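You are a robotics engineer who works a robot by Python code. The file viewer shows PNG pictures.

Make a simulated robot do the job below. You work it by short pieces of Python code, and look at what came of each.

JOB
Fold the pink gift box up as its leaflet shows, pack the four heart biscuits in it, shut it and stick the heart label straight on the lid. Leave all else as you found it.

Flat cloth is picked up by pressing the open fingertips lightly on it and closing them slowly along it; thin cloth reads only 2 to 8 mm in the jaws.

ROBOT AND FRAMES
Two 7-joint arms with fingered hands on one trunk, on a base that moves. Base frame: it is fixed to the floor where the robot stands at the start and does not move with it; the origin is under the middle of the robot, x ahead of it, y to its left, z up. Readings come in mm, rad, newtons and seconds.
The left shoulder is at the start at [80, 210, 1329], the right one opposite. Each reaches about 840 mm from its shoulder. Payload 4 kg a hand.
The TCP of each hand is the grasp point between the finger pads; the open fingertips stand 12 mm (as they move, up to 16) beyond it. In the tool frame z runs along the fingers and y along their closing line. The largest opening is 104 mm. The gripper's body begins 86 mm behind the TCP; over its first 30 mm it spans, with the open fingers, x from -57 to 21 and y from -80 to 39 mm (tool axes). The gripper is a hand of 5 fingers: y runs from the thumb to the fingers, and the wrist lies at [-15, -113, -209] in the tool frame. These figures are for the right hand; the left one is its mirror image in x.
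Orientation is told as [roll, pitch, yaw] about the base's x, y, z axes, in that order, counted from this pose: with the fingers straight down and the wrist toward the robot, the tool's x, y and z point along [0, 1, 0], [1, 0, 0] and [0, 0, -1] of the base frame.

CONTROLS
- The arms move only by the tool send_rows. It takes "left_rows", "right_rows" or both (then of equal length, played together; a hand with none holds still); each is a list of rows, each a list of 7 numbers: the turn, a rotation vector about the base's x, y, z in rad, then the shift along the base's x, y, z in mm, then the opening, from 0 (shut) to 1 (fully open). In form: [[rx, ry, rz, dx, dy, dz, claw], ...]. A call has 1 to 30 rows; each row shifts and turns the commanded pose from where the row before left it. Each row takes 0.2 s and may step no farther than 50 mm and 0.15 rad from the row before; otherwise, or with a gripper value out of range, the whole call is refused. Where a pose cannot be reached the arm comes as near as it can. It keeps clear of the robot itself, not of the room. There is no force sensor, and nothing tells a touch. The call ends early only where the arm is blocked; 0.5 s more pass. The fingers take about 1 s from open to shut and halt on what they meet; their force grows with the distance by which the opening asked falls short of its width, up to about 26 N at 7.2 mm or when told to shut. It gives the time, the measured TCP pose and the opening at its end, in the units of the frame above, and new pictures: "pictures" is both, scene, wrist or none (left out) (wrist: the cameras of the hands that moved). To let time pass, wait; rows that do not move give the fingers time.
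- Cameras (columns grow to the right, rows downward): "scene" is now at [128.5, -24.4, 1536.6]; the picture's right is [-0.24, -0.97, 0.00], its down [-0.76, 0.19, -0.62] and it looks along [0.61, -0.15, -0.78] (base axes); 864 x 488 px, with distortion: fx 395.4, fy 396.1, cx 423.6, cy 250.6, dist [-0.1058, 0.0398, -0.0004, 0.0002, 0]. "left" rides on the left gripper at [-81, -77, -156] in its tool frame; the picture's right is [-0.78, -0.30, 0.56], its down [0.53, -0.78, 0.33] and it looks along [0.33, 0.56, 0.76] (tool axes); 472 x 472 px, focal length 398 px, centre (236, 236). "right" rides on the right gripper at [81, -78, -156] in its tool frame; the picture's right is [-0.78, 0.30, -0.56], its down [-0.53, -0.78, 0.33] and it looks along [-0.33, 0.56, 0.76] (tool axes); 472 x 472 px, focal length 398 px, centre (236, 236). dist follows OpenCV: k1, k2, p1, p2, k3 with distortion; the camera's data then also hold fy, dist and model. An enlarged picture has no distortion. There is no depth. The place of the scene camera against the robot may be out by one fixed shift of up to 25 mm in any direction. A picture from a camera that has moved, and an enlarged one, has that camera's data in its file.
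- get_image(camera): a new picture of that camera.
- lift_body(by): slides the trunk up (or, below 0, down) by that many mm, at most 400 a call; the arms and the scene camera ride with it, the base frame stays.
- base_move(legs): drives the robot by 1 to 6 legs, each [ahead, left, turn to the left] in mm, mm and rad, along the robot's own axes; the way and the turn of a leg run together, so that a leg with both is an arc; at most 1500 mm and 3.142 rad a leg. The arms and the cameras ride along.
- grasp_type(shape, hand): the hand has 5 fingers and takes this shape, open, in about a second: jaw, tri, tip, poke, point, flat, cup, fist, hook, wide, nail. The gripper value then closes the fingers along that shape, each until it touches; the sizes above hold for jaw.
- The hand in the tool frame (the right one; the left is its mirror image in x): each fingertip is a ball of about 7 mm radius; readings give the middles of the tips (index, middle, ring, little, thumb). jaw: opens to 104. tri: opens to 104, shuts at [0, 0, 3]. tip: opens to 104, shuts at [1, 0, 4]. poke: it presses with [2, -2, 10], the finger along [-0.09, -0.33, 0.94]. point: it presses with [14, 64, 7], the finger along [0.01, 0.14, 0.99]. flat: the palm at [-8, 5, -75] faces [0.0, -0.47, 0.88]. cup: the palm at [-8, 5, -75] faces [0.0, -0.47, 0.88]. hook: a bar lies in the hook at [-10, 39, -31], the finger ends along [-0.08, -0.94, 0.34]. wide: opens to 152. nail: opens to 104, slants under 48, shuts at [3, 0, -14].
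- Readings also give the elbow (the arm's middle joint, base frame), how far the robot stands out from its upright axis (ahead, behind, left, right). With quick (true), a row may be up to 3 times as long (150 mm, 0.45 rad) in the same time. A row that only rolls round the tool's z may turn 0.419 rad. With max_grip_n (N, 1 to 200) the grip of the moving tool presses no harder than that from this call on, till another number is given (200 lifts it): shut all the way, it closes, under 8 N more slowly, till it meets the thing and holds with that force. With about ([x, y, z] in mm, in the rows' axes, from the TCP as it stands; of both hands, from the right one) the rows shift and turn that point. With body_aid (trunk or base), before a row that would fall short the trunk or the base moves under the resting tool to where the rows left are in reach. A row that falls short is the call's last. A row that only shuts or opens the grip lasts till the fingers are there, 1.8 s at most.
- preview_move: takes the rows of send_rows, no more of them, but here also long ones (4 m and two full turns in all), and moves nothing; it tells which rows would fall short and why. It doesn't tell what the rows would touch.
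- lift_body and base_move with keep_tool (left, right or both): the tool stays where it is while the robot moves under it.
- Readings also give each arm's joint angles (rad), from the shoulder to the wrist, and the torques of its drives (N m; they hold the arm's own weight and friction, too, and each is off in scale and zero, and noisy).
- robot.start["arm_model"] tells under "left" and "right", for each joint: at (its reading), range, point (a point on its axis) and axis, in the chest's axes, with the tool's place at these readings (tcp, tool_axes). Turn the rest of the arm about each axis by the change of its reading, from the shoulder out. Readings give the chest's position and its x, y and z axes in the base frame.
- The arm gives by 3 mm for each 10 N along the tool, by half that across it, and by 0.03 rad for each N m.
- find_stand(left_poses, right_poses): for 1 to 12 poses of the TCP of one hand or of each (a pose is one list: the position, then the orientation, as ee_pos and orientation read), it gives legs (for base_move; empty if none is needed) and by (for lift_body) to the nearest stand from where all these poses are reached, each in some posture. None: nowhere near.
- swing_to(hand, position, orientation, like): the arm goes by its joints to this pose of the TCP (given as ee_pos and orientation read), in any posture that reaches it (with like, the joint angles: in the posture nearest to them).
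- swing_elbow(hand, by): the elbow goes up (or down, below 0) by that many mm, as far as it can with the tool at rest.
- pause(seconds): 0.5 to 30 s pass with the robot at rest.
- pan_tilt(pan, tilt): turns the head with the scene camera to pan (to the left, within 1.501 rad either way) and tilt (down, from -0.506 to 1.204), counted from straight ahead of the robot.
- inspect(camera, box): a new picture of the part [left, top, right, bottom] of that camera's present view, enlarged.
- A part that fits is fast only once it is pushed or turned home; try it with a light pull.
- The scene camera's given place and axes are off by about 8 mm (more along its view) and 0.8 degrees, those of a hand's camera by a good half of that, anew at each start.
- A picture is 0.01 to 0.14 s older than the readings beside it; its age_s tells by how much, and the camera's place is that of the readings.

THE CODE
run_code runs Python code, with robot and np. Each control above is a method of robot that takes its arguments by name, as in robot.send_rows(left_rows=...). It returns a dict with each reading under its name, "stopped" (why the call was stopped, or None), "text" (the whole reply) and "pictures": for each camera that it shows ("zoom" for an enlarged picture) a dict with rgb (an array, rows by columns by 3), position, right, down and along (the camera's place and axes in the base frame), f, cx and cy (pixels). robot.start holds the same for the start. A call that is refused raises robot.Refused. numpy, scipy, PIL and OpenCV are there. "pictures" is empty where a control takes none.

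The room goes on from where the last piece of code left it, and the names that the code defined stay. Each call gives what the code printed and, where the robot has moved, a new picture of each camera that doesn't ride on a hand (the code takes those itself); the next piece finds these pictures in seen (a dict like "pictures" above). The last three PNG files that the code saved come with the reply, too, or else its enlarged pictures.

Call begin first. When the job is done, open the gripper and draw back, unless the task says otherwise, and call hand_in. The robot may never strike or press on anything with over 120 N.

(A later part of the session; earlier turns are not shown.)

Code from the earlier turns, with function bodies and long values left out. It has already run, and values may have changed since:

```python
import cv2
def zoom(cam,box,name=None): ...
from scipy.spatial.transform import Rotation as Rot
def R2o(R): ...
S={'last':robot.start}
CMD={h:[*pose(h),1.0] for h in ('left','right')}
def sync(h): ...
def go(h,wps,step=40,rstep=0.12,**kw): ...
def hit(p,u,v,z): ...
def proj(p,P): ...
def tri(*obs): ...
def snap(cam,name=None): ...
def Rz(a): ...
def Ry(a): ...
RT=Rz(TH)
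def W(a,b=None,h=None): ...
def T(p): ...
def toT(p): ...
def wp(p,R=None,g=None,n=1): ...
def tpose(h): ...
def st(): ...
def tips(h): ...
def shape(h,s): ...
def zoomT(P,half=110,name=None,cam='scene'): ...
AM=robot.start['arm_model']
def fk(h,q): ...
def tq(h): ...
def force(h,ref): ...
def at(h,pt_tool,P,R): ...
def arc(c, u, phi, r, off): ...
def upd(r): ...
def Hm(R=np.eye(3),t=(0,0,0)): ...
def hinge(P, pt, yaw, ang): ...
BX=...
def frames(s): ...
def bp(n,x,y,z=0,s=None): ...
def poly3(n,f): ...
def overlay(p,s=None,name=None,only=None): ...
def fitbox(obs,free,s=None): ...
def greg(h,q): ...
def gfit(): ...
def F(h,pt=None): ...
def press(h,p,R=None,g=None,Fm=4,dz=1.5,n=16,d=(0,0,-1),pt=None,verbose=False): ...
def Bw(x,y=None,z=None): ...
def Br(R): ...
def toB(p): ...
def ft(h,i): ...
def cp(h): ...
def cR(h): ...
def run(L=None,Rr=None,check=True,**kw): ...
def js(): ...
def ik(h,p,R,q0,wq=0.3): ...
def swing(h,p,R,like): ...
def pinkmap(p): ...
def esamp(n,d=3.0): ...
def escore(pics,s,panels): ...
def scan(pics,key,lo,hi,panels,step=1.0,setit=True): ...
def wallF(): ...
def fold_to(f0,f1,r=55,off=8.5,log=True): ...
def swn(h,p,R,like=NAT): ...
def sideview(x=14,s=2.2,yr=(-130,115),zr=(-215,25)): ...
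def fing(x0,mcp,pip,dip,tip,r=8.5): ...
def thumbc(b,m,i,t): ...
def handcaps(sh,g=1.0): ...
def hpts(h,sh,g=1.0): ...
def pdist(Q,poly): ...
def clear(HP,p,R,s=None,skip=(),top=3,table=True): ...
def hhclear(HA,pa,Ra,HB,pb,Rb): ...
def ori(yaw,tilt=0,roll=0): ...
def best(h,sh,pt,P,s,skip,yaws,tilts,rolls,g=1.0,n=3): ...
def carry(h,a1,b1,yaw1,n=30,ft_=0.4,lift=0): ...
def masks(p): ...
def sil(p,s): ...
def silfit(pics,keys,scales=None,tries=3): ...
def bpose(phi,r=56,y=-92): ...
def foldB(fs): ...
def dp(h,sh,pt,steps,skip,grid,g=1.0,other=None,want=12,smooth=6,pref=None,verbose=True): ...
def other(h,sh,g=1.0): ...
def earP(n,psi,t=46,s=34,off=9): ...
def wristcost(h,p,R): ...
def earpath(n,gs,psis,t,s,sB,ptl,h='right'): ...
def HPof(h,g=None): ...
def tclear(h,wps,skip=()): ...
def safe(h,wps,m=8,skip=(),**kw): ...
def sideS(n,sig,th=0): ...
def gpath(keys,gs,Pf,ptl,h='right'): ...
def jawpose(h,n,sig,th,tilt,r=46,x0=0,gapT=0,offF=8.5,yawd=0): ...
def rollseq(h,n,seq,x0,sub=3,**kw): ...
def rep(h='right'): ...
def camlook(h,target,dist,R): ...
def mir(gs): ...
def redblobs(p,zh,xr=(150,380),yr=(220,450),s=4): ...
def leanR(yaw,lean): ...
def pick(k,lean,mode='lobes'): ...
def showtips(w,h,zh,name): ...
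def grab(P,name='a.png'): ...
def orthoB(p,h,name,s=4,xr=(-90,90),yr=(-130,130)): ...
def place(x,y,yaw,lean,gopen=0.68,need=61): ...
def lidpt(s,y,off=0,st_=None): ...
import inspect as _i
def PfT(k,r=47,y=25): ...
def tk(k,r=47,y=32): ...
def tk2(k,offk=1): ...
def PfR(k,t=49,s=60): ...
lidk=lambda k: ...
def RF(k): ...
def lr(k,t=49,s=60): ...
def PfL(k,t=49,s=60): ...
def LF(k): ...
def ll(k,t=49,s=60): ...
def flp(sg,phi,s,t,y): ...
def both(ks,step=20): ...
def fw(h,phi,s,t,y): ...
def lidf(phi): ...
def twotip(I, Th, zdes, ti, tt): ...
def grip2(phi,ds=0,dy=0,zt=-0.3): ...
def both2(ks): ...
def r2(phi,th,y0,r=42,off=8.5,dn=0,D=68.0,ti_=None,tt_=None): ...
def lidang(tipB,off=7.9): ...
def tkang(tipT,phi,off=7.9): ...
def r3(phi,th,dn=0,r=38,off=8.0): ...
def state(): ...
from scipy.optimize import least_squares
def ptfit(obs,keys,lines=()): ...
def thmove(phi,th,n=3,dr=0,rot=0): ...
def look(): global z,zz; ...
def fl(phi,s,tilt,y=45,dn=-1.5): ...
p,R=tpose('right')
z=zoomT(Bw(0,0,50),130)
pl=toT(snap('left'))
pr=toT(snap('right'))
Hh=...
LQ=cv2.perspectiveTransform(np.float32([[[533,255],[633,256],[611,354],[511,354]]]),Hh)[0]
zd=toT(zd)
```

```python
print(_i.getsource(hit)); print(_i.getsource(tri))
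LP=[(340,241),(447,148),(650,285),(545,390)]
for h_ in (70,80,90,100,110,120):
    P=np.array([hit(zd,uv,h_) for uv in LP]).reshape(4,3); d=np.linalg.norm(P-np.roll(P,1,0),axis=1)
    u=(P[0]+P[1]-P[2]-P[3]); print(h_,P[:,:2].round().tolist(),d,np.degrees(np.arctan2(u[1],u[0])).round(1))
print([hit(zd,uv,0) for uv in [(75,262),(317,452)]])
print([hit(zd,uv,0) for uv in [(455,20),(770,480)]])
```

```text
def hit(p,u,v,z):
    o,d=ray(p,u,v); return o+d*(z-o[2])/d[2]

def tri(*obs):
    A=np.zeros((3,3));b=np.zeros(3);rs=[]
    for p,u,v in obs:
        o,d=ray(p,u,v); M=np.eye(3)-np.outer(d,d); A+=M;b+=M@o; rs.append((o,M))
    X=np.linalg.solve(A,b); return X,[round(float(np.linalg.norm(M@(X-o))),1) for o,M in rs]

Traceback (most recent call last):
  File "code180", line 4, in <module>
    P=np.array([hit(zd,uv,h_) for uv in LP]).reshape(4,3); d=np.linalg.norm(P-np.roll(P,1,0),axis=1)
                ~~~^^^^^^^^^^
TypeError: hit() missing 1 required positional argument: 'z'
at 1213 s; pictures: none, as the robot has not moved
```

```python
for h_ in (70,80,90,100,110,120):
    P=np.array([hit(zd,*uv,h_) for uv in LP]).reshape(4,3); d=np.linalg.norm(P-np.roll(P,1,0),axis=1)
    u=(P[0]+P[1]-P[2]-P[3]); print(h_,P[:,:2].round().tolist(),d,np.degrees(np.arctan2(u[1],u[0])).round(1))
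print([hit(zd,*uv,0) for uv in [(75,262),(317,452)]])
print([hit(zd,*uv,0) for uv in [(455,20),(770,480)]])
sc=toT(snap('scene')); print([hit(sc,*uv,0) for uv in [(781,379),(695,232),(141,379)]])
print(zd['position'])
```

```text
70 [[-40.0, -462.0], [4.0, -524.0], [-59.0, -568.0], [-103.0, -506.0]] [76.5 76.  76.7 76. ] 35.2
80 [[-47.0, -453.0], [-4.0, -514.0], [-65.0, -558.0], [-108.0, -497.0]] [75.1 74.6 75.3 74.6] 35.2
90 [[-54.0, -445.0], [-11.0, -505.0], [-72.0, -547.0], [-114.0, -488.0]] [73.8 73.3 73.9 73.2] 35.2
100 [[-60.0, -437.0], [-19.0, -495.0], [-78.0, -537.0], [-120.0, -478.0]] [72.4 71.9 72.6 71.9] 35.2
110 [[-67.0, -428.0], [-27.0, -486.0], [-85.0, -527.0], [-125.0, -469.0]] [71.1 70.6 71.2 70.5] 35.2
120 [[-74.0, -420.0], [-34.0, -477.0], [-91.0, -517.0], [-131.0, -460.0]] [69.7 69.2 69.8 69.2] 35.2
[array([  -4.1, -403.7,    0. ]), array([ -90.5, -466.5,    0. ])]
[array([ 130.9, -630.6,    0. ]), array([-101.7, -635.7,    0. ])]
[array([-159.5, -628.8,    0. ]), array([ 199.8, -636.4,    0. ]), array([-159. ,  487.2,    0. ])]
[-418.8    6.6  632.2]
at 1213 s; pictures: none, as the robot has not moved
```

```python
def ik2(h,p,R,q0,ca,cb,ch,hd,wq=0.3):
    C=Rz(np.radians(hd)); c0=np.array([ca,cb,ch],float)
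    pt=C.T@(p-c0); Rt=C.T@R; rg=np.array(AM[h]['range']); q0=np.clip(np.array(q0,float),rg[:,0]+.02,rg[:,1]-.02)
    def res(q):
        _,_,t,Rr=fk(h,q); return np.concatenate([(t-pt)/2,Rot.from_matrix(Rr@Rt.T).as_rotvec()*100,(q-q0)*wq])
    s=least_squares(res,q0,bounds=(rg[:,0]+.01,rg[:,1]-.01)); pts=fk(h,s.x)[0]
    return s.x.round(2).tolist(),round(float(np.linalg.norm(s.fun[:6])),1),(c0+C@pts[3]).round()
LB=dict(h=73.,yaw=35.2); P=np.array([hit(zd,*uv,73) for uv in LP]); LB['c']=P.mean(0); print(LB)
def labpt(u,l,z=0): return LB['c']+Rz(np.radians(LB['yaw']))@[u,l,z]
DEL=-45
Rk=ori(np.radians(LB['yaw']+DEL),-np.pi/2,0); pk=labpt(-27,22)-Rk@[0,0,3]; print(pk,'wrist',pk+Rk@[15,-113,-209],'cam',pk+Rk@[-87,-87,-168])
for stand in [(-620,-130,228,-25),(-650,-130,228,-40),(-700,-150,200,-30),(-680,-100,180,-50),(-720,-200,228,-20),(-750,-200,200,-35)]:
    for q0 in ([0,0.3,-0.3,1.4,0,0.5,0],[0,0.3,-0.5,1.4,1.5,-1.0,-1.5],[0,0.3,-0.5,1.4,-1.5,1.0,1.5]):
        print(stand,ik2('left',pk,Rk,q0,*stand))
print(robot.find_stand(left_poses=[W(pk).tolist()+R2o(RT@Rk).tolist()])['text'][:400])
pp=robot.pan_tilt(pan=-0.9,tilt=1.0); upd(pp);
```

```text
{'h': 73.0, 'yaw': 35.2, 'c': array([ -51.6, -512. ,   73. ])}
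[ -89.3 -509.1   73. ] wrist [-292.7 -458.7  -40. ] cam [-269.6 -566.2  -14. ]
(-620, -130, 228, -25) ([-0.86, 0.9, 0.24, 0.39, 0.58, 1.34, -1.0], 0.0, array([-404., -187.,   27.]))
(-620, -130, 228, -25) ([-0.7, 0.91, -0.47, 0.39, 1.21, 1.44, -1.07], 0.0, array([-358., -174.,   31.]))
(-620, -130, 228, -25) ([-0.69, 0.92, -0.53, 0.39, -1.87, -1.45, 2.06], 0.0, array([-354., -173.,   33.]))
(-650, -130, 228, -40) ([-0.63, 0.67, 0.25, 0.77, 0.63, 1.2, -1.08], 0.0, array([-418., -186.,  -18.]))
(-650, -130, 228, -40) ([-0.36, 0.68, -0.38, 0.77, 1.08, 1.33, -1.19], 0.0, array([-363., -167.,  -16.]))
(-650, -130, 228, -40) ([-0.34, 0.69, -0.43, 0.77, -2.02, -1.35, 1.94], 0.0, array([-358., -166.,  -15.]))
(-700, -150, 200, -30) ([-0.65, 0.85, 0.25, 0.58, 0.54, 1.14, -0.97], 0.0, array([-449., -203.,  -13.]))
(-700, -150, 200, -30) ([-0.44, 0.86, -0.43, 0.58, 1.13, 1.26, -1.09], 0.0, array([-397., -178.,   -9.]))
(-700, -150, 200, -30) ([-0.42, 0.87, -0.49, 0.58, -1.96, -1.27, 2.05], 0.0, array([-392., -177.,   -7.]))
(-680, -100, 180, -50) ([-0.48, 0.68, 0.34, 0.93, 0.6, 1.05, -1.14], 0.0, array([-438., -196.,  -64.]))
(-680, -100, 180, -50) ([-0.17, 0.68, -0.29, 0.93, 1.06, 1.19, -1.29], 0.0, array([-377., -171.,  -65.]))
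(-680, -100, 180, -50) ([-0.15, 0.68, -0.34, 0.93, -2.05, -1.21, 1.84], 0.0, array([-372., -169.,  -64.]))
(-720, -200, 228, -20) ([-0.68, 0.89, 0.19, 0.39, 0.5, 1.19, -0.82], 0.0, array([-465., -221.,   25.]))
(-720, -200, 228, -20) ([-0.53, 0.91, -0.53, 0.39, 1.16, 1.28, -0.91], 0.0, array([-422., -197.,   32.]))
(-720, -200, 228, -20) ([-0.52, 0.92, -0.59, 0.39, -1.93, -1.29, 2.23], 0.0, array([-418., -196.,   34.]))
(-750, -200, 200, -35) ([-0.46, 0.69, 0.25, 0.84, 0.53, 0.96, -0.92], 0.0, array([-486., -228.,  -44.]))
(-750, -200, 200, -35) ([-0.17, 0.7, -0.4, 0.84, 1.04, 1.1, -1.07], 0.0, array([-432., -192.,  -41.]))
(-750, -200, 200, -35) ([-0.14, 0.71, -0.45, 0.84, -2.07, -1.11, 2.06], 0.0, array([-427., -190.,  -39.]))
solution.py:74: UserWarning: Gimbal lock detected. Setting third angle to zero since it is not possible to uniquely determine all angles.
legs: [[75.0, -300.0, 0.0]]
by: -300.0
at 1215 s; pictures: scene
```

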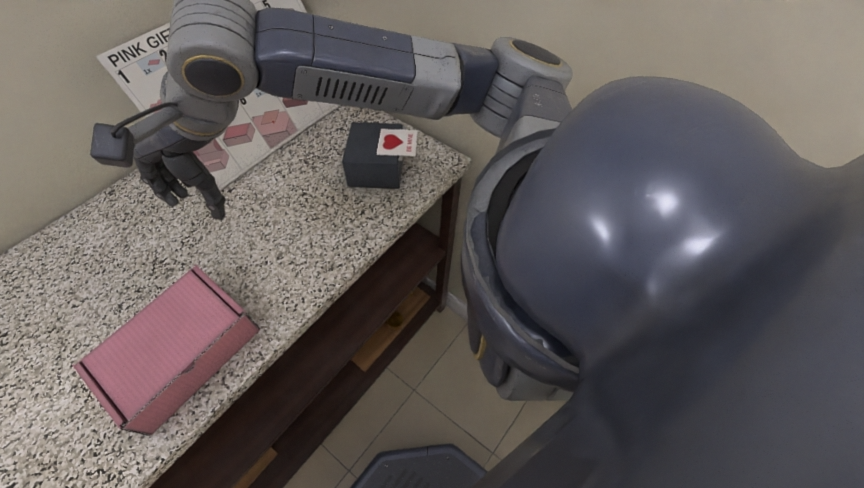

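```python
upd(robot.pan_tilt(pan=0,tilt=0.85))
DEL=-40
Rk=ori(np.radians(LB['yaw']+DEL),-np.pi/2,0); pk=labpt(-27,18)-Rk@[0,0,3]; print(pk,'wrist',pk+Rk@[-15,-113,-209],'cam',pk+Rk@[87,-87,-168])
Q0s=([0,0.3,-0.3,1.4,0,0.5,0],[0.3,0.3,-0.5,1.4,1.5,-1.0,-1.5],[0.3,0.3,-0.5,1.4,-1.5,1.0,1.5])
for stand in [(-560,24,228,0),(-680,24,178,0),(-700,-50,200,0),(-750,-80,200,0),(-720,-50,150,-15)]:
    for q0 in Q0s: print(stand,ik2('right',pk,Rk,q0,*stand))
print('place')
Rp=Br(Ry(np.radians(21))@ori(np.radians(DEL),-np.pi/2,0)); pp_=Bw(-23,-2,96); print(pp_+Rp@[-15,-113,-209],pp_+Rp@[87,-87,-168])
for stand in [(-700,24,300,0),(-700,200,300,-15),(-680,330,300,-30),(-640,400,300,-35),(-640,300,380,-25)]:
    for q0 in Q0s[:2]: print(stand,ik2('right',pp_,Rp,q0,*stand))
```

```text
[ -87.  -512.6   73. ] wrist [-296.5 -510.1  -40. ] cam [-247.1 -411.8  -14. ]
(-560, 24, 228, 0) ([1.13, 0.32, -0.1, 1.26, -0.79, 1.08, 1.17], 0.0, array([-452., -254.,  -63.]))
(-560, 24, 228, 0) ([0.88, 0.32, 0.23, 1.26, 2.22, -1.14, -1.92], 0.0, array([-430., -241.,  -62.]))
(-560, 24, 228, 0) ([0.91, 0.32, 0.19, 1.26, -0.91, 1.13, 1.22], 0.0, array([-433., -243.,  -62.]))
(-680, 24, 178, 0) ([1.07, 0.62, -0.47, 1.06, -0.4, 0.8, 0.88], 0.0, array([-534., -329.,  -77.]))
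(-680, 24, 178, 0) ([0.66, 0.59, 0.27, 1.06, 2.19, -0.94, -2.03], 0.0, array([-479., -275.,  -81.]))
(-680, 24, 178, 0) ([0.7, 0.59, 0.21, 1.06, -0.91, 0.93, 1.1], 0.0, array([-484., -279.,  -82.]))
(-700, -50, 200, 0) ([0.89, 0.47, -0.37, 1.18, -0.4, 0.73, 0.74], 0.0, array([-553., -356.,  -75.]))
(-700, -50, 200, 0) ([0.47, 0.46, 0.29, 1.18, 2.3, -0.84, -2.19], 0.0, array([-516., -307.,  -76.]))
(-700, -50, 200, 0) ([0.51, 0.46, 0.23, 1.18, -0.8, 0.83, 0.94], 0.0, array([-519., -311.,  -77.]))
(-750, -80, 200, 0) ([0.73, 0.55, -0.35, 1.06, -0.24, 0.71, 0.54], 0.0, array([-571., -389.,  -64.]))
(-750, -80, 200, 0) ([0.32, 0.56, 0.37, 1.06, 2.33, -0.82, -2.33], 0.0, array([-535., -327.,  -64.]))
(-750, -80, 200, 0) ([0.36, 0.55, 0.31, 1.06, -0.77, 0.8, 0.79], 0.0, array([-538., -333.,  -65.]))
(-720, -50, 150, -15) ([0.51, 0.71, -0.46, 1.01, -0.12, 0.61, 0.53], 0.0, array([-574., -405.,  -88.]))
(-720, -50, 150, -15) ([0.11, 0.69, 0.32, 1.01, 2.26, -0.74, -2.25], 0.0, array([-532., -330.,  -92.]))
(-720, -50, 150, -15) ([0.14, 0.69, 0.25, 1.01, -0.82, 0.72, 0.87], 0.0, array([-536., -336.,  -94.]))
place
[-268.7  144.9   51.3] [-169.5  197.9   40.9]
(-700, 24, 300, 0) ([-0.93, 0.75, 0.44, 0.74, 0.86, 1.27, -1.57], 0.0, array([-515.,  -28.,   68.]))
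(-700, 24, 300, 0) ([-0.65, 0.73, -0.26, 0.74, 1.38, 1.44, -1.65], 0.0, array([-471.,  -78.,   65.]))
(-700, 200, 300, -15) ([-0.83, 0.58, 0.33, 0.99, 0.93, 0.92, -1.5], 0.0, array([-558.,   62.,   39.]))
(-700, 200, 300, -15) ([-0.47, 0.58, -0.34, 0.99, 1.35, 1.1, -1.6], 0.0, array([-533.,    1.,   39.]))
(-680, 330, 300, -30) ([-0.81, 0.61, 0.4, 0.95, 0.68, 0.65, -1.23], 0.0, array([-569.,  161.,   44.]))
(-680, 330, 300, -30) ([-0.39, 0.61, -0.41, 0.95, 1.28, 0.85, -1.43], 0.0, array([-563.,   81.,   44.]))
(-640, 400, 300, -35) ([-0.75, 0.53, 0.4, 1.06, 0.56, 0.5, -1.07], 0.0, array([-562.,  211.,   33.]))
(-640, 400, 300, -35) ([-0.25, 0.54, -0.47, 1.06, 1.23, 0.7, -1.35], 0.0, array([-569.,  127.,   35.]))
(-640, 300, 380, -25) ([-0.67, 0.4, 0.09, 0.95, 0.87, 0.9, -1.2], 0.0, array([-563.,  101.,   96.]))
(-640, 300, 380, -25) ([-0.31, 0.43, -0.51, 0.96, 1.2, 1.03, -1.29], 0.0, array([-551.,   54.,  101.]))
at 1216 s; pictures: scene
```

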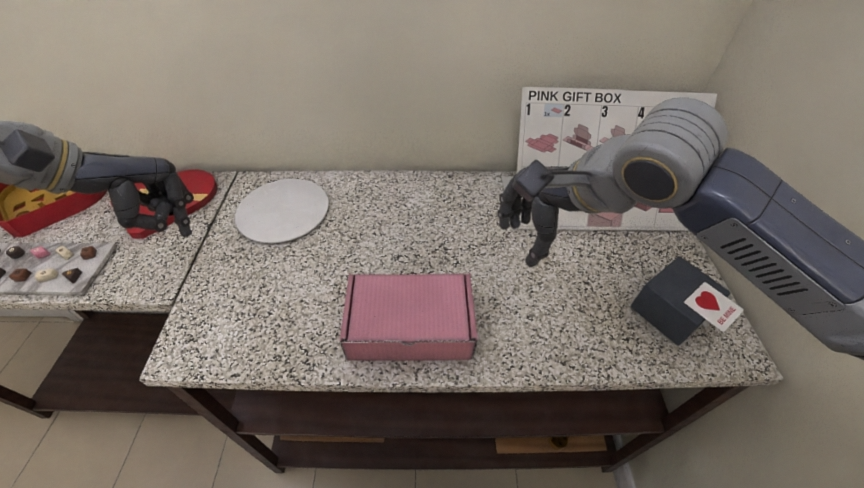

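```python
go('left',[wp([-110,330,290],ori(-0.5,0,-0.3))])
r=upd(robot.base_move(legs=[[-200,-50,0]])); print(r['stopped']); sync('left'); sync('right'); st(); js()
shape('right','tri')
Rk=ori(np.radians(LB['yaw']+DEL),-1.52,0)
q,e,el=ik('right',np.array([-215,-300,280.]),Rk,[0.7,0.3,-0.4,1.5,-0.4,0.6,0.6]); print(q,e,el)
```

```text
None
left T [-302.2  274.8  292.8] ori [-0.301, -0.003, -0.502] gap 0.0 poke | err [0. 0. 0.] rot err 0.000
right T [-255.9 -178.2  249.9] ori [0.1, 0.002, 0.293] gap 54.1 jaw | err [0. 0. 0.] rot err 0.000
t 1219.2 stopped None
left [1.124, 1.089, -0.745, 1.635, 1.468, -1.766, -0.11] elbow [-578.9  424.2  277.1]
right [0.92, 1.344, -1.285, 1.876, 1.14, -1.319, 0.628] elbow [-517.  -479.8  356.5]
chest [-754.4  -25.9  428.4] out [573.0, 270.0, 514.0, 528.0]
[ 0.7 -0.1 -0.4  1.7 -0.4  0.5  0.4] 0.000936708684098936 [-715.4 -213.4  131.3]
at 1220 s; pictures: scene
```

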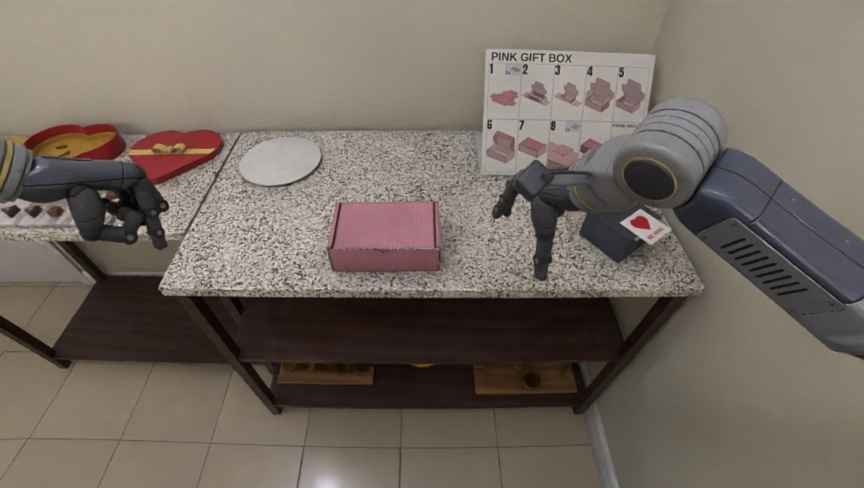

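```python
def jpath(h,q1,sh,g=1.0):
    r=S['last']; C=RT.T@np.array(r['chest axes']).T; c0=T(r['chest position']); q0=np.array(r[h+'_joint angles']); HP=hpts(h,sh,g)
    for t in np.linspace(0,1,7):
        pts,_,tc,Rr=fk(h,q0+(np.array(q1)-q0)*t); X=c0+(tc+HP[0]@Rr.T)@C.T
        print(round(t,2),'elbow',(c0+C@pts[3]).round(),'tcp',(c0+C@tc).round(),'hand min b %.0f min h %.0f max a %.0f'%((X[:,1]-HP[1]).min(),(X[:,2]-HP[1]).min(),(X[:,0]+HP[1]).max()))
pS_=np.array([-160,-300,280.])
q,e,el=ik('right',pS_,Rk,[0.6,0.3,-0.4,1.5,-0.3,0.5,0.5]); print(q,e,el)
jpath('right',q,'jaw')
```

```text
[ 0.5  0.1 -0.4  1.6 -0.1  0.5  0.2] 0.00179000618648404 [-667.9 -248.4  128.4]
0.0 elbow [-515. -478.  356.] tcp [-257. -177.  251.] hand min b -315 min h 238 max a -182
0.17 elbow [-513. -450.  295.] tcp [-184. -137.  310.] hand min b -322 min h 276 max a -113
0.33 elbow [-523. -413.  241.] tcp [-132. -144.  366.] hand min b -335 min h 315 max a -71
0.5 elbow [-544. -371.  195.] tcp [-103. -187.  393.] hand min b -349 min h 326 max a -56
0.67 elbow [-576. -328.  161.] tcp [ -99. -241.  382.] hand min b -361 min h 270 max a -68
0.83 elbow [-618. -286.  138.] tcp [-119. -283.  340.] hand min b -368 min h 205 max a -100
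1.0 elbow [-668. -248.  128.] tcp [-160. -300.  280.] hand min b -369 min h 136 max a -146
at 1220 s; pictures: none, as the robot has not moved
```

```python
r=swing('right',pS_,Rk,q); print(r['stopped']); st(); js()
go('right',[wp([-200,-330,330],None,0.4)],max_grip_n=15)
r=upd(robot.lift_body(by=-200)); print(r['stopped']); sync('left'); sync('right'); st(); js()
upd(robot.pan_tilt(pan=-0.55,tilt=0.5))
zd2=zoomT(LB['c'],90,'a.png'); snap('right','b.png');
```

```text
Traceback (most recent call last):
  File "code186", line 1, in <module>
    r=swing('right',pS_,Rk,q); print(r['stopped']); st(); js()
  File "code41", line 10, in swing
    r=upd(robot.swing_to(hand=h,position=W(p).tolist(),orientation=R2o(RT@R).tolist(),like=[float(x) for x in like])); sync(h); return r
          ~~~~~~~~~~~~~~^^^^^^^^^^^^^^^^^^^^^^^^^^^^^^^^^^^^^^^^^^^^^^^^^^^^^^^^^^^^^^^^^^^^^^^^^^^^^^^^^^^^^^^^^^^^
Refused: it found no way there; nothing moved
at 1220 s; pictures: scene
```

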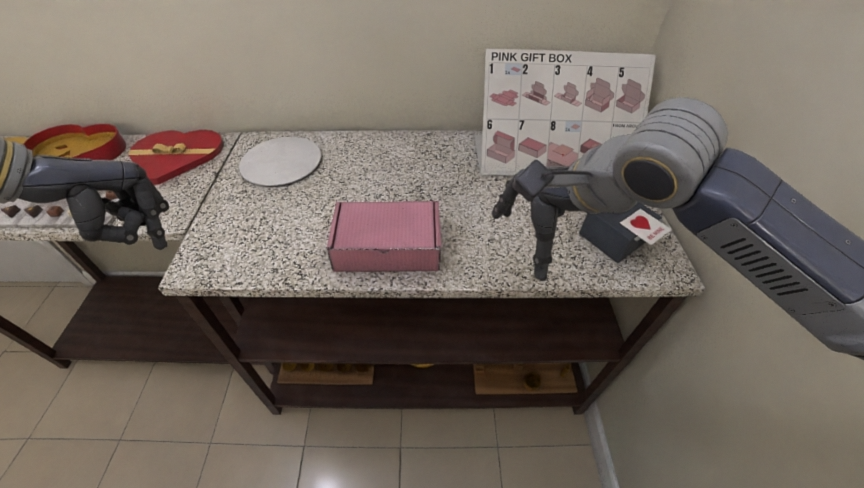

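```python
print(R2o(RT@Rk))
def fkT(h,q):
    r=S['last']; C=RT.T@np.array(r['chest axes']).T; c0=T(r['chest position']); pts,_,tc,Rr=fk(h,q); return c0+C@tc,C@Rr
q0=np.array(S['last']['right_joint angles']); qm=(q0+q)/2
pm,Rm=fkT('right',qm); print(pm,Rm.round(2))
try:
    r=swing('right',pm,Rm,qm); print(r['stopped']); st(); js()
except Exception as e: print(e)
```

```text
[-0.  -1.5  0.1]
[-103.  -187.4  392.8] [[-0.3  0.5  0.8]
 [ 0.9 -0.1  0.4]
 [ 0.3  0.9 -0.4]]
None
left T [-302.1  274.7  292.9] ori [-0.301, -0.003, -0.502] gap 0.0 poke | err [ 0.1 -0.1  0.1] rot err 0.000
right T [-102.1 -187.8  392.9] ori [0.633, -1.033, -0.211] gap 96.7 tri | err [0. 0. 0.] rot err 0.000
t 1223.4 stopped None
left [1.126, 1.089, -0.745, 1.637, 1.468, -1.766, -0.11] elbow [-578.9  424.2  277.1]
right [0.995, 1.395, -1.606, 1.728, -0.613, -0.485, 2.276] elbow [-530.7 -492.9  375.2]
chest [-753.9  -26.   428.8] out [703.0, 270.0, 514.0, 538.0]
at 1223 s; pictures: scene
```

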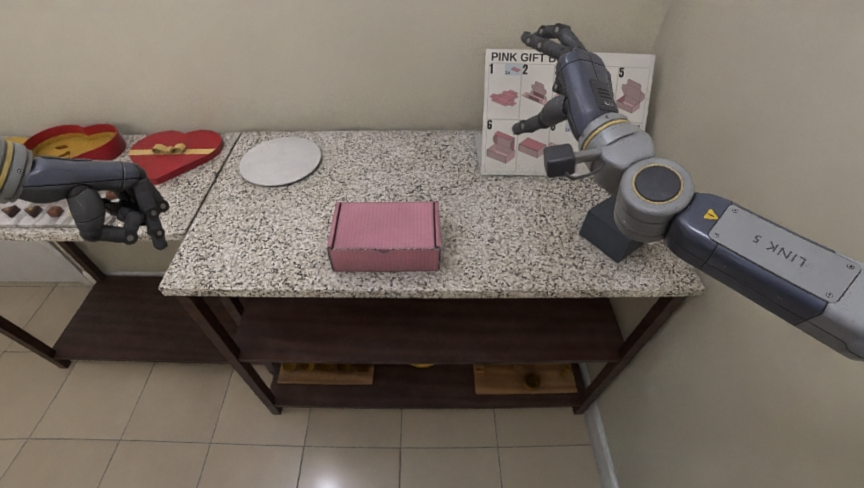

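```python
r=upd(robot.swing_elbow(hand='right',by=-180)); print(r['stopped']); sync('right'); st(); js()
```

```text
None
left T [-302.   275.3  292.8] ori [-0.301, -0.003, -0.502] gap 0.0 poke | err [0.2 0.5 0. ] rot err 0.000
right T [-102.5 -187.7  393. ] ori [0.635, -1.032, -0.209] gap 96.7 tri | err [0. 0. 0.] rot err 0.000
t 1227.5 stopped None
left [1.126, 1.089, -0.745, 1.637, 1.468, -1.766, -0.11] elbow [-578.9  424.2  277.1]
right [0.761, 0.759, -0.888, 1.73, 0.436, -0.394, 0.529] elbow [-549.5 -383.3  202. ]
chest [-753.9  -25.5  428.8] out [702.0, 270.0, 514.0, 427.0]
at 1228 s; pictures: scene
```

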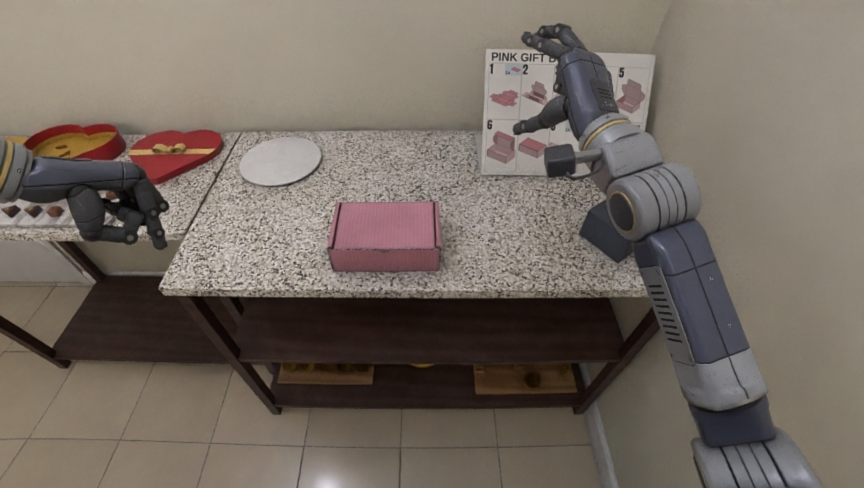

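```python
pS_=np.array([-130,-330,300.])
q,e,el=ik('right',pS_,Rk,[0.7,0.3,-0.6,1.5,-0.1,0.5,0.5]); print(q,e,el)
q0=np.array(S['last']['right_joint angles'])
wl=[wp(*fkT('right',q0+(q-q0)*t)) for t in np.linspace(0.1,1,10)]
try:
    go('right',wl)
except Exception as e: print(e)
st(); js()
```

```text
[ 0.6  0.3 -0.5  1.5 -0.1  0.5  0.2] 0.0011979018473061206 [-635.2 -277.8  134.5]
left T [-302.1  275.1  292.9] ori [-0.301, -0.003, -0.502] gap 0.0 poke | err [0.  0.3 0.1] rot err 0.000
right T [-128.5 -329.9  300.5] ori [-0.148, -1.521, 0.067] gap 96.7 tri | err [1.6 0.1 0.5] rot err 0.008
t 1232.5 stopped None
left [1.124, 1.089, -0.745, 1.635, 1.466, -1.766, -0.11] elbow [-578.9  424.2  277.1]
right [0.714, 0.267, -0.552, 1.491, -0.009, 0.456, 0.171] elbow [-636.6 -286.8  134.3]
chest [-754.3  -25.6  428.8] out [645.0, 270.0, 514.0, 359.0]
at 1233 s; pictures: scene
```

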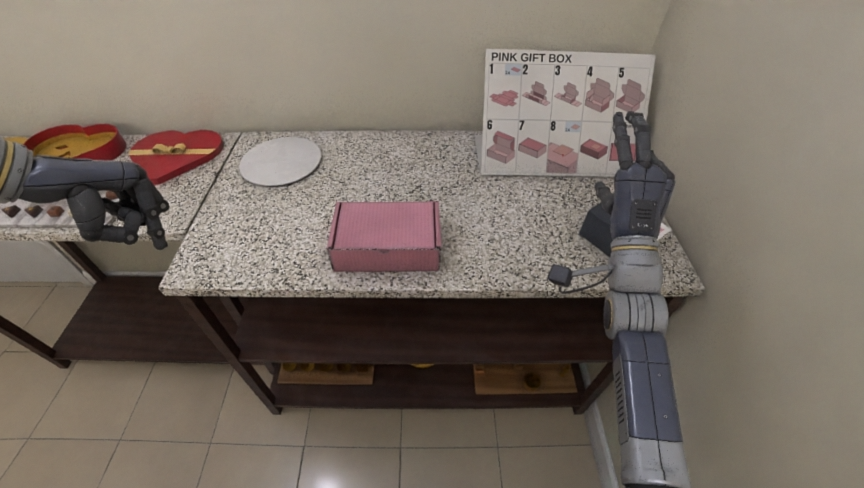

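```python
go('right',[wp([-195,-340,300],Rk,0.35)],max_grip_n=15)
r=upd(robot.lift_body(by=-200)); print(r['stopped']); sync('left'); sync('right'); st(); js()
upd(robot.pan_tilt(pan=-0.55,tilt=0.5))
zd2=zoomT(LB['c'],90,'a.png'); snap('right','b.png');
```

```text
None
left T [-302.2  274.4   93.4] ori [-0.3, -0.002, -0.504] gap 0.0 poke | err [0. 0. 0.] rot err 0.000
right T [-194.2 -341.1  101.7] ori [-0.149, -1.521, 0.067] gap 36.6 tri | err [0. 0. 0.] rot err 0.000
t 1238.4 stopped None
left [1.126, 1.087, -0.75, 1.635, 1.466, -1.763, -0.113] elbow [-579.3  421.8   80.9]
right [1.021, 0.054, -0.682, 1.691, -0.421, 0.494, 0.545] elbow [-690.6 -243.4  -69.6]
chest [-756.6  -26.5  230.4] out [580.0, 270.0, 514.0, 369.0]
at 1240 s; pictures: scene, a.png, b.png
```

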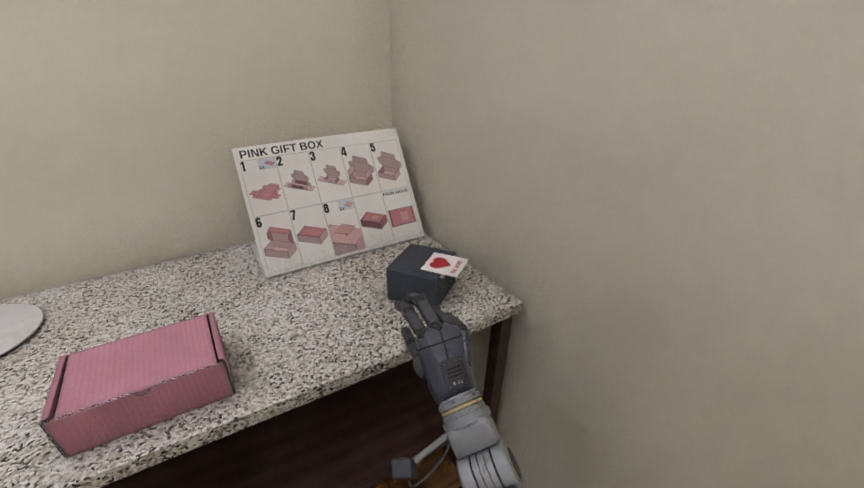

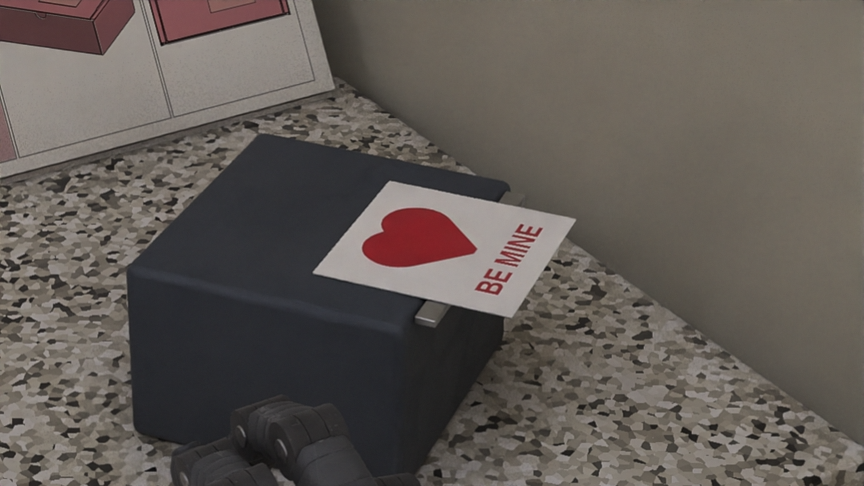

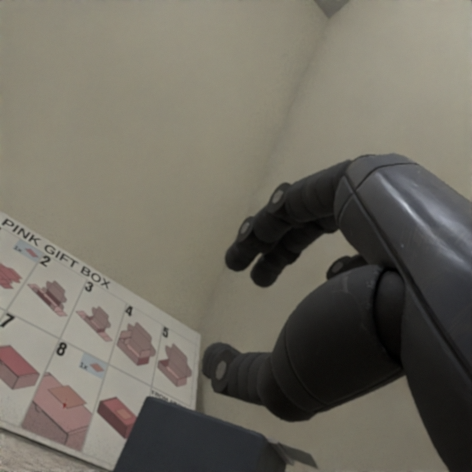

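```python
LP2=[(312,272),(388,181),(577,219),(512,318)]
Q=[]
for a_,b_ in zip(LP,LP2):
    X,e=tri((zd,*a_),(zd2,*b_)); Q.append(X); print(X,e)
Q=np.array(Q); print(np.linalg.norm(Q-np.roll(Q,1,0),axis=1))
for a_,b_ in (((437,344),(416,318)),((458,358),(436,322))):
    X,e=tri((zd,*a_),(zd2,*b_)); print('lip',X,e,(X-Q.mean(0))@Rz(np.radians(35.2)))
zr=dict(zoom('right',[230,392,350,472],'b.png')); zr['cam']='right'; zr=toT(zr)
print(proj(zr,Q))
```

```text
[ -37.6 -466.1   67. ] [1.5, 1.5]
[   5.9 -528.    67.8] [1.6, 1.6]
[ -56.  -574.8   66.3] [2.2, 2.2]
[ -99.3 -512.7   64.8] [1.7, 1.7]
[77.4 75.7 77.6 75.7]
lip [ -80.1 -484.1   63.8] [1.7, 1.7] [-6.3 48.9 -2.7]
lip [ -85.7 -489.    63.6] [1.6, 1.6] [-13.7  48.1  -2.9]
[[-25.6 322.4]
 [ 55.7 387.4]
 [359.3 507.2]
 [324.7 461.4]]
at 1240 s; pictures: b.png
```

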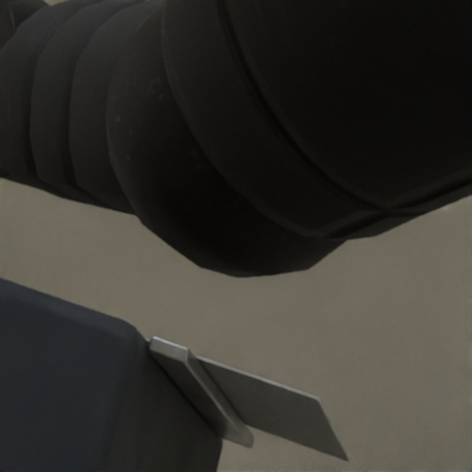

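```python
for nm,a_,b_,c_ in (('BL',LP[3],LP2[3],(318,399)),('BR',LP[2],LP2[2],(347,459))):
    print(nm,tri((zd,*a_),(zr,*c_)),tri((zd2,*b_),(zr,*c_)))
pk=labpt(-27,18)-Rk@[0,0,3]
pa=pk-Rk@[0,0,75]+[0,0,3]
go('right',[wp([-200,-430,85],Rk),wp(pa)],step=25); st(); js()
zd3=zoomT(LB['c']+[-50,0,0],100,'a.png'); pr=toT(snap('right','b.png'))
```

```text
BL (array([-104.5, -502.1,   73.7]), [0.4, 0.4]) (array([-105.4, -505.4,   73.1]), [3.3, 3.3])
BR (array([ -61. , -563.3,   73.8]), [0.9, 0.9]) (array([ -60.1, -568.5,   73.3]), [3.8, 3.8])
left T [-302.   274.    92.9] ori [-0.3, -0.001, -0.502] gap 0.0 poke | err [ 0.3 -0.3 -0.5] rot err 0.002
right T [-160.3 -505.6   77.7] ori [-0.001, -1.519, -0.085] gap 36.6 tri | err [ 1.4  0.7 -2.3] rot err 0.002
t 1242.4 stopped None
left [1.126, 1.086, -0.75, 1.635, 1.464, -1.761, -0.113] elbow [-579.3  421.8   80.9]
right [1.066, 0.447, -0.532, 1.194, -0.394, 0.738, 0.771] elbow [-630.4 -340.8  -46.5]
chest [-756.2  -27.1  230.4] out [613.0, 270.0, 513.0, 533.0]
at 1242 s; pictures: scene, a.png, b.png
```

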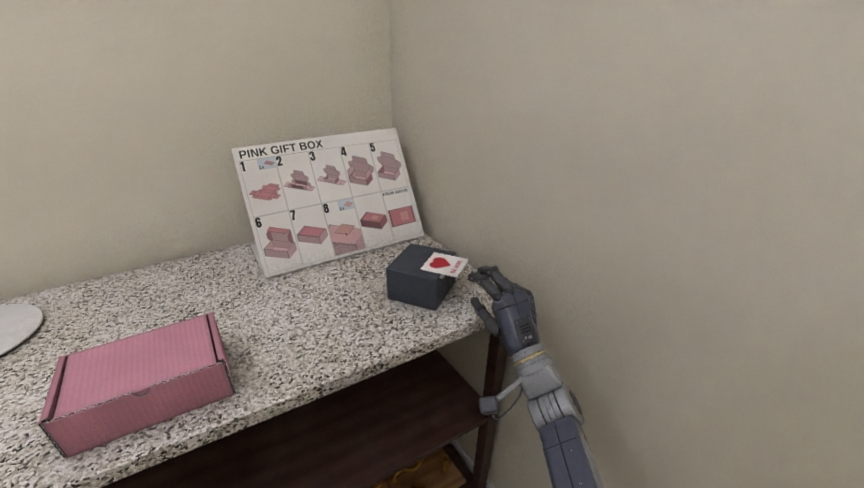

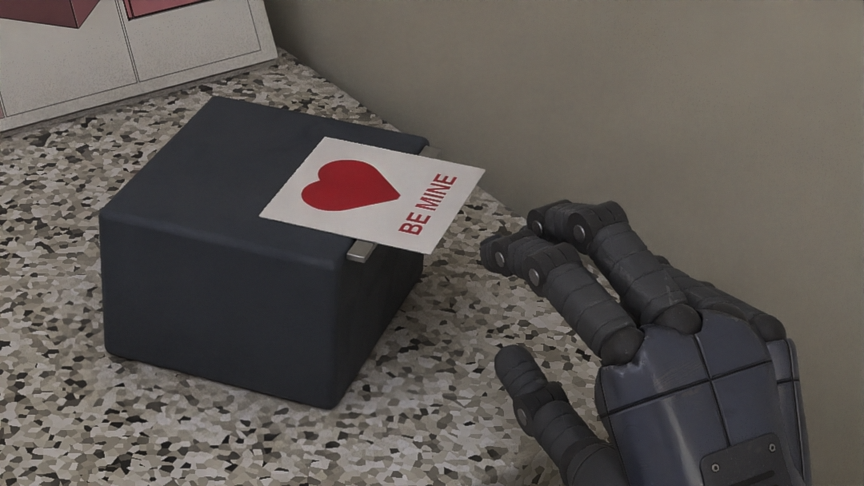

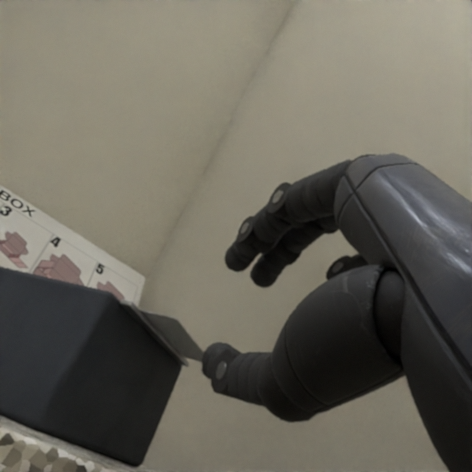

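```python
zr2=dict(zoom('right',[110,280,230,400],'a.png')); zr2['cam']='right'; zr2=toT(zr2)
print(proj(zr2,[labpt(-38,38),labpt(-38,-38),labpt(-14,49,-3)]))
print(np.array(S['last']['right_fingertips']), tips('right'))
print(proj(zd3,tips('right')), proj(zd3,[labpt(-38,38),labpt(-38,-38)]))
```

```text
[[263.3 169.9]
 [409.6 349. ]
 [ 87.4 120.9]]
[[  8.8  24.6   3.8]
 [ -8.9  26.    4.3]
 [-24.8  -6.6 -54.9]
 [-37.1  -7.8 -62.7]
 [  0.7 -25.3   2.9]] [[-154.5 -497.2  102.1]
 [-155.4 -514.9  103.4]
 [-217.4 -525.6   74. ]
 [-226.3 -537.1   73.2]
 [-158.6 -505.    52.3]]
[[483.9 252.6]
 [522.1 238.1]
 [643.4 373. ]
 [682.9 377.3]
 [498.3 358.7]] [[416.3 253.4]
 [472.5 170.1]]
at 1242 s; pictures: a.png
```

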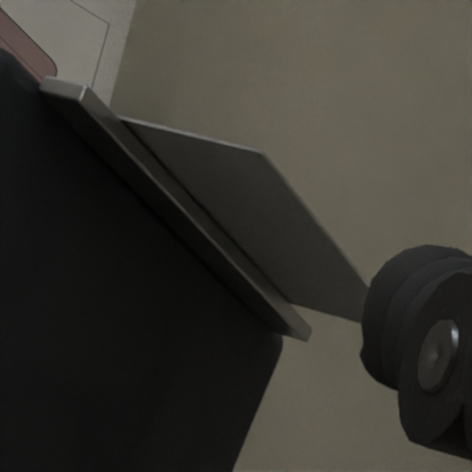

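```python
LB['c'][2]=74.5
pk=labpt(-26.5,14)-Rk@[0,0,3.5]
err=tpose('right')[0]-T(CMD['right'][0])
go('right',[wp(pk-Rk@[0,0,30]-err*0.5,Rk),wp(pk-err*0.5,Rk,None,3)],step=15)
go('right',[wp(None,None,0.14,3)],max_grip_n=12)
print(tpose('right')[0],pk); print((tips('right')-LB['c'])@Rz(np.radians(LB['yaw']))); js()
zd3=zoomT(LB['c']+[-30,0,0],80,'a.png'); zr2=dict(zoom('right',[130,220,290,380],'b.png'))
```

```text
[ -85.4 -513.8   71.3] [ -84.8 -515.5   74.7]
[[ -20.5   20.4   11.2]
 [ -30.5    7.5   10.8]
 [ -86.8   34.6   -6.9]
 [-100.    29.6   -8.1]
 [ -27.    17.1  -18. ]]
left [1.127, 1.086, -0.75, 1.637, 1.466, -1.763, -0.113] elbow [-579.3  421.8   80.9]
right [0.824, 0.665, -0.422, 0.843, -0.236, 0.806, 0.604] elbow [-569.  -367.   -14.4]
chest [-755.2  -26.4  229.4] out [688.0, 270.0, 513.0, 542.0]
at 1246 s; pictures: scene, a.png, b.png
```

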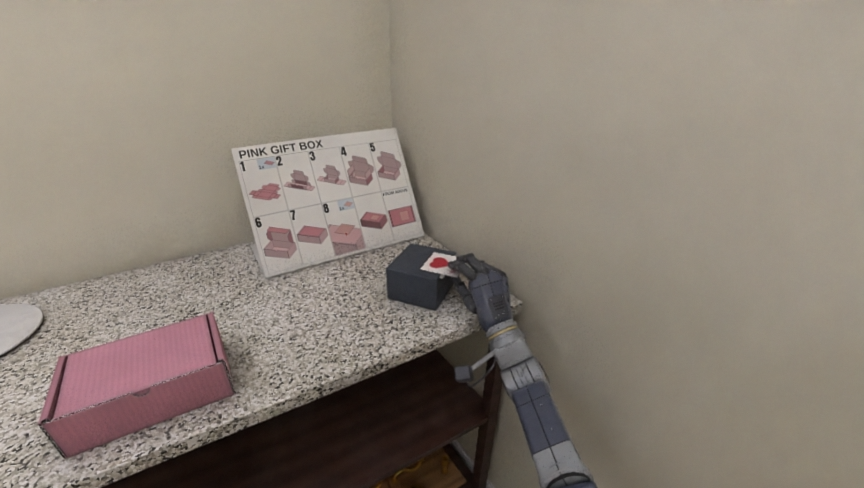

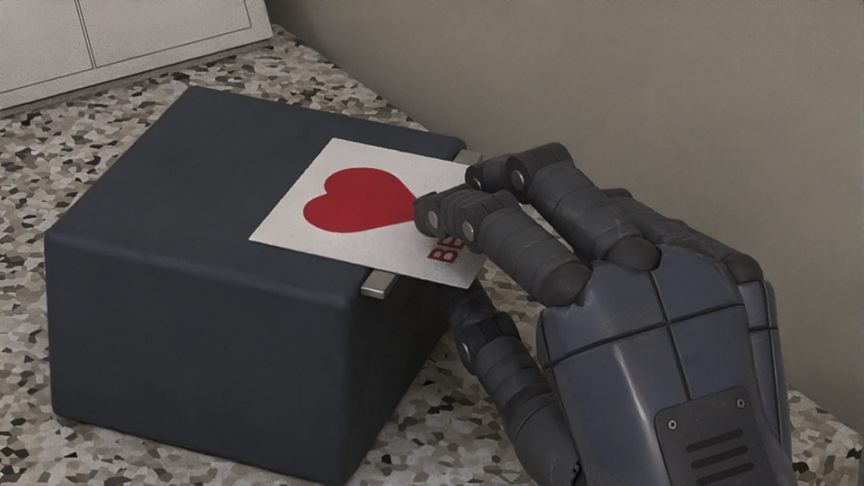

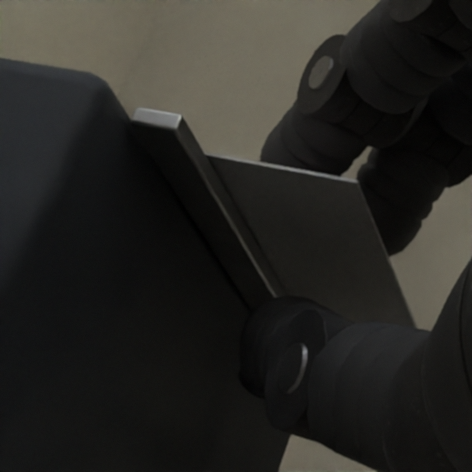

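```python
uL=Rz(np.radians(LB['yaw']))@[1,0,0]
p=T(CMD['right'][0]); go('right',[wp(p+[0,0,4]+uL*1.0,None,None,3)])
print((tips('right')-LB['c'])@Rz(np.radians(LB['yaw'])))
f0=F('right'); 
go('right',[wp(None,None,0.0,1)],max_grip_n=12); go('right',[wp(None,None,0.0,2)])
print((tips('right')-LB['c'])@Rz(np.radians(LB['yaw'])),S['last']['right_finger_gap'],F('right'),f0)
zd3=zoomT(LB['c']+[-30,0,0],80,'a.png'); zr2=dict(zoom('right',[130,220,290,380],'b.png'))
```

```text
[[ -20.7   20.4   15.9]
 [ -30.6    7.5   15.5]
 [ -86.9   34.6   -2.1]
 [-100.2   29.6   -3.4]
 [ -27.2   17.1  -13.3]]
[[ -19.8   22.6    6.7]
 [ -31.8   10.4    8. ]
 [ -95.8   41.2    2.5]
 [-107.2   36.2    1.4]
 [ -27.8   17.7   -2.1]] 0.1 [ 0.1 -0.3  0.2] [-0.2 -0.1 -0.1]
at 1250 s; pictures: scene, a.png, b.png
```

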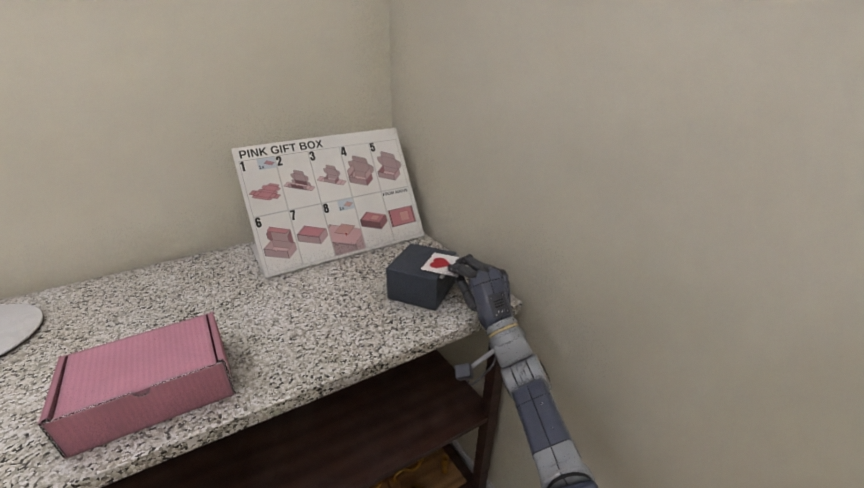

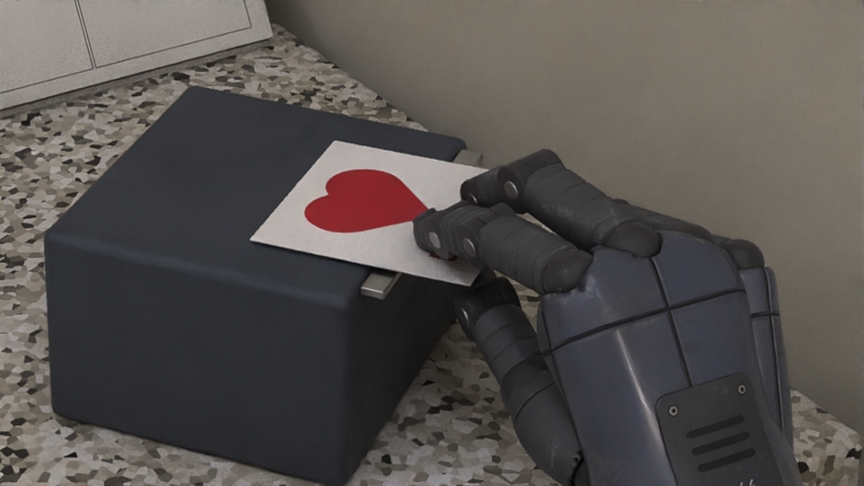

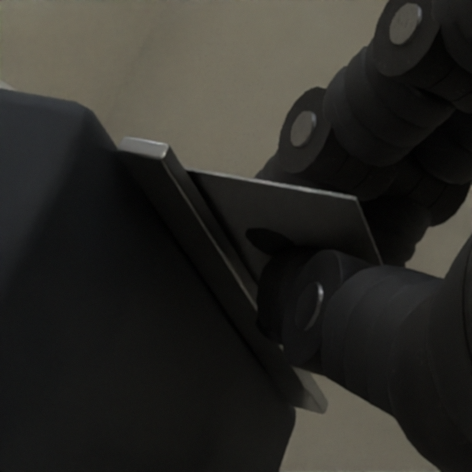

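```python
p=T(CMD['right'][0]); pk0=p.copy()
for k in (1,2,3,4):
    go('right',[wp(p+np.array([0,0,2.0])*k-uL*2.0*k)]); print(k,tpose('right')[0],F('right'))
zd3=zoomT(LB['c']+[-30,0,0],80,'a.png'); zr2=dict(zoom('right',[130,220,290,380],'b.png'))
```

```text
1 [ -88.8 -514.5   80.4] [ 0.5 -0.7  0.5]
2 [ -88.9 -515.7   81.4] [-0.5 -0.5  0. ]
3 [ -89.6 -517.5   83.6] [-0.5 -0.4  0. ]
4 [ -91.  -517.8   87.3] [ 0.7 -0.4  0.3]
at 1252 s; pictures: scene, a.png, b.png
```

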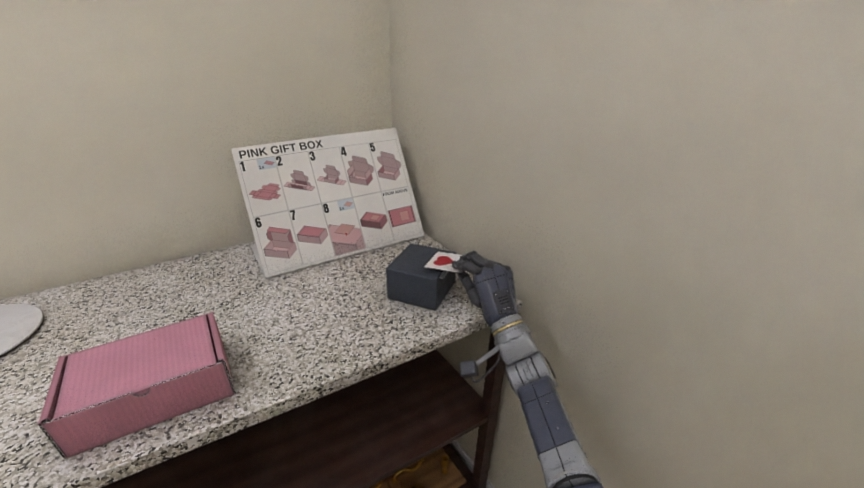

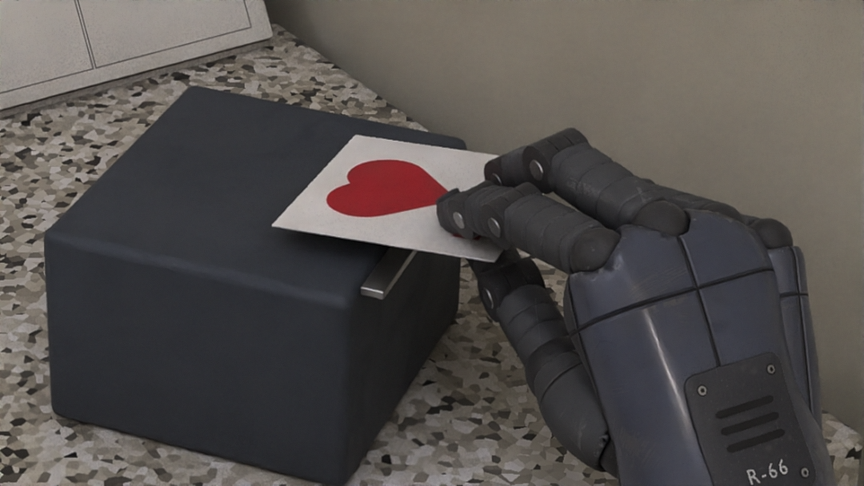

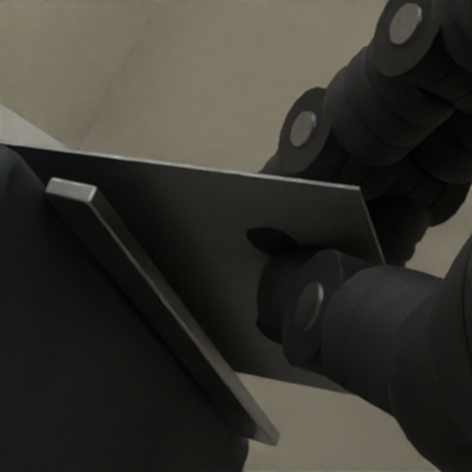

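```python
p=T(CMD['right'][0])
go('right',[wp(p+[0,0,20],None,None,4),wp(p+[-10,30,50],None,None,3)])
print(tpose('right')[0],F('right'),np.array(S['last']['right_fingertips']))
zd3=zoomT(tpose('right')[0]+[10,0,-10],80,'a.png'); pr=toT(snap('right','b.png'))
```

```text
[-101.4 -487.5  134.8] [ 0.5 -0.3 -0. ] [[  9.3   3.4   4. ]
 [ -7.8   4.6   2.7]
 [-25.6  -4.4 -65.7]
 [-36.8  -5.8 -71.1]
 [  0.4  -5.5   1.5]]
at 1254 s; pictures: scene, a.png, b.png
```

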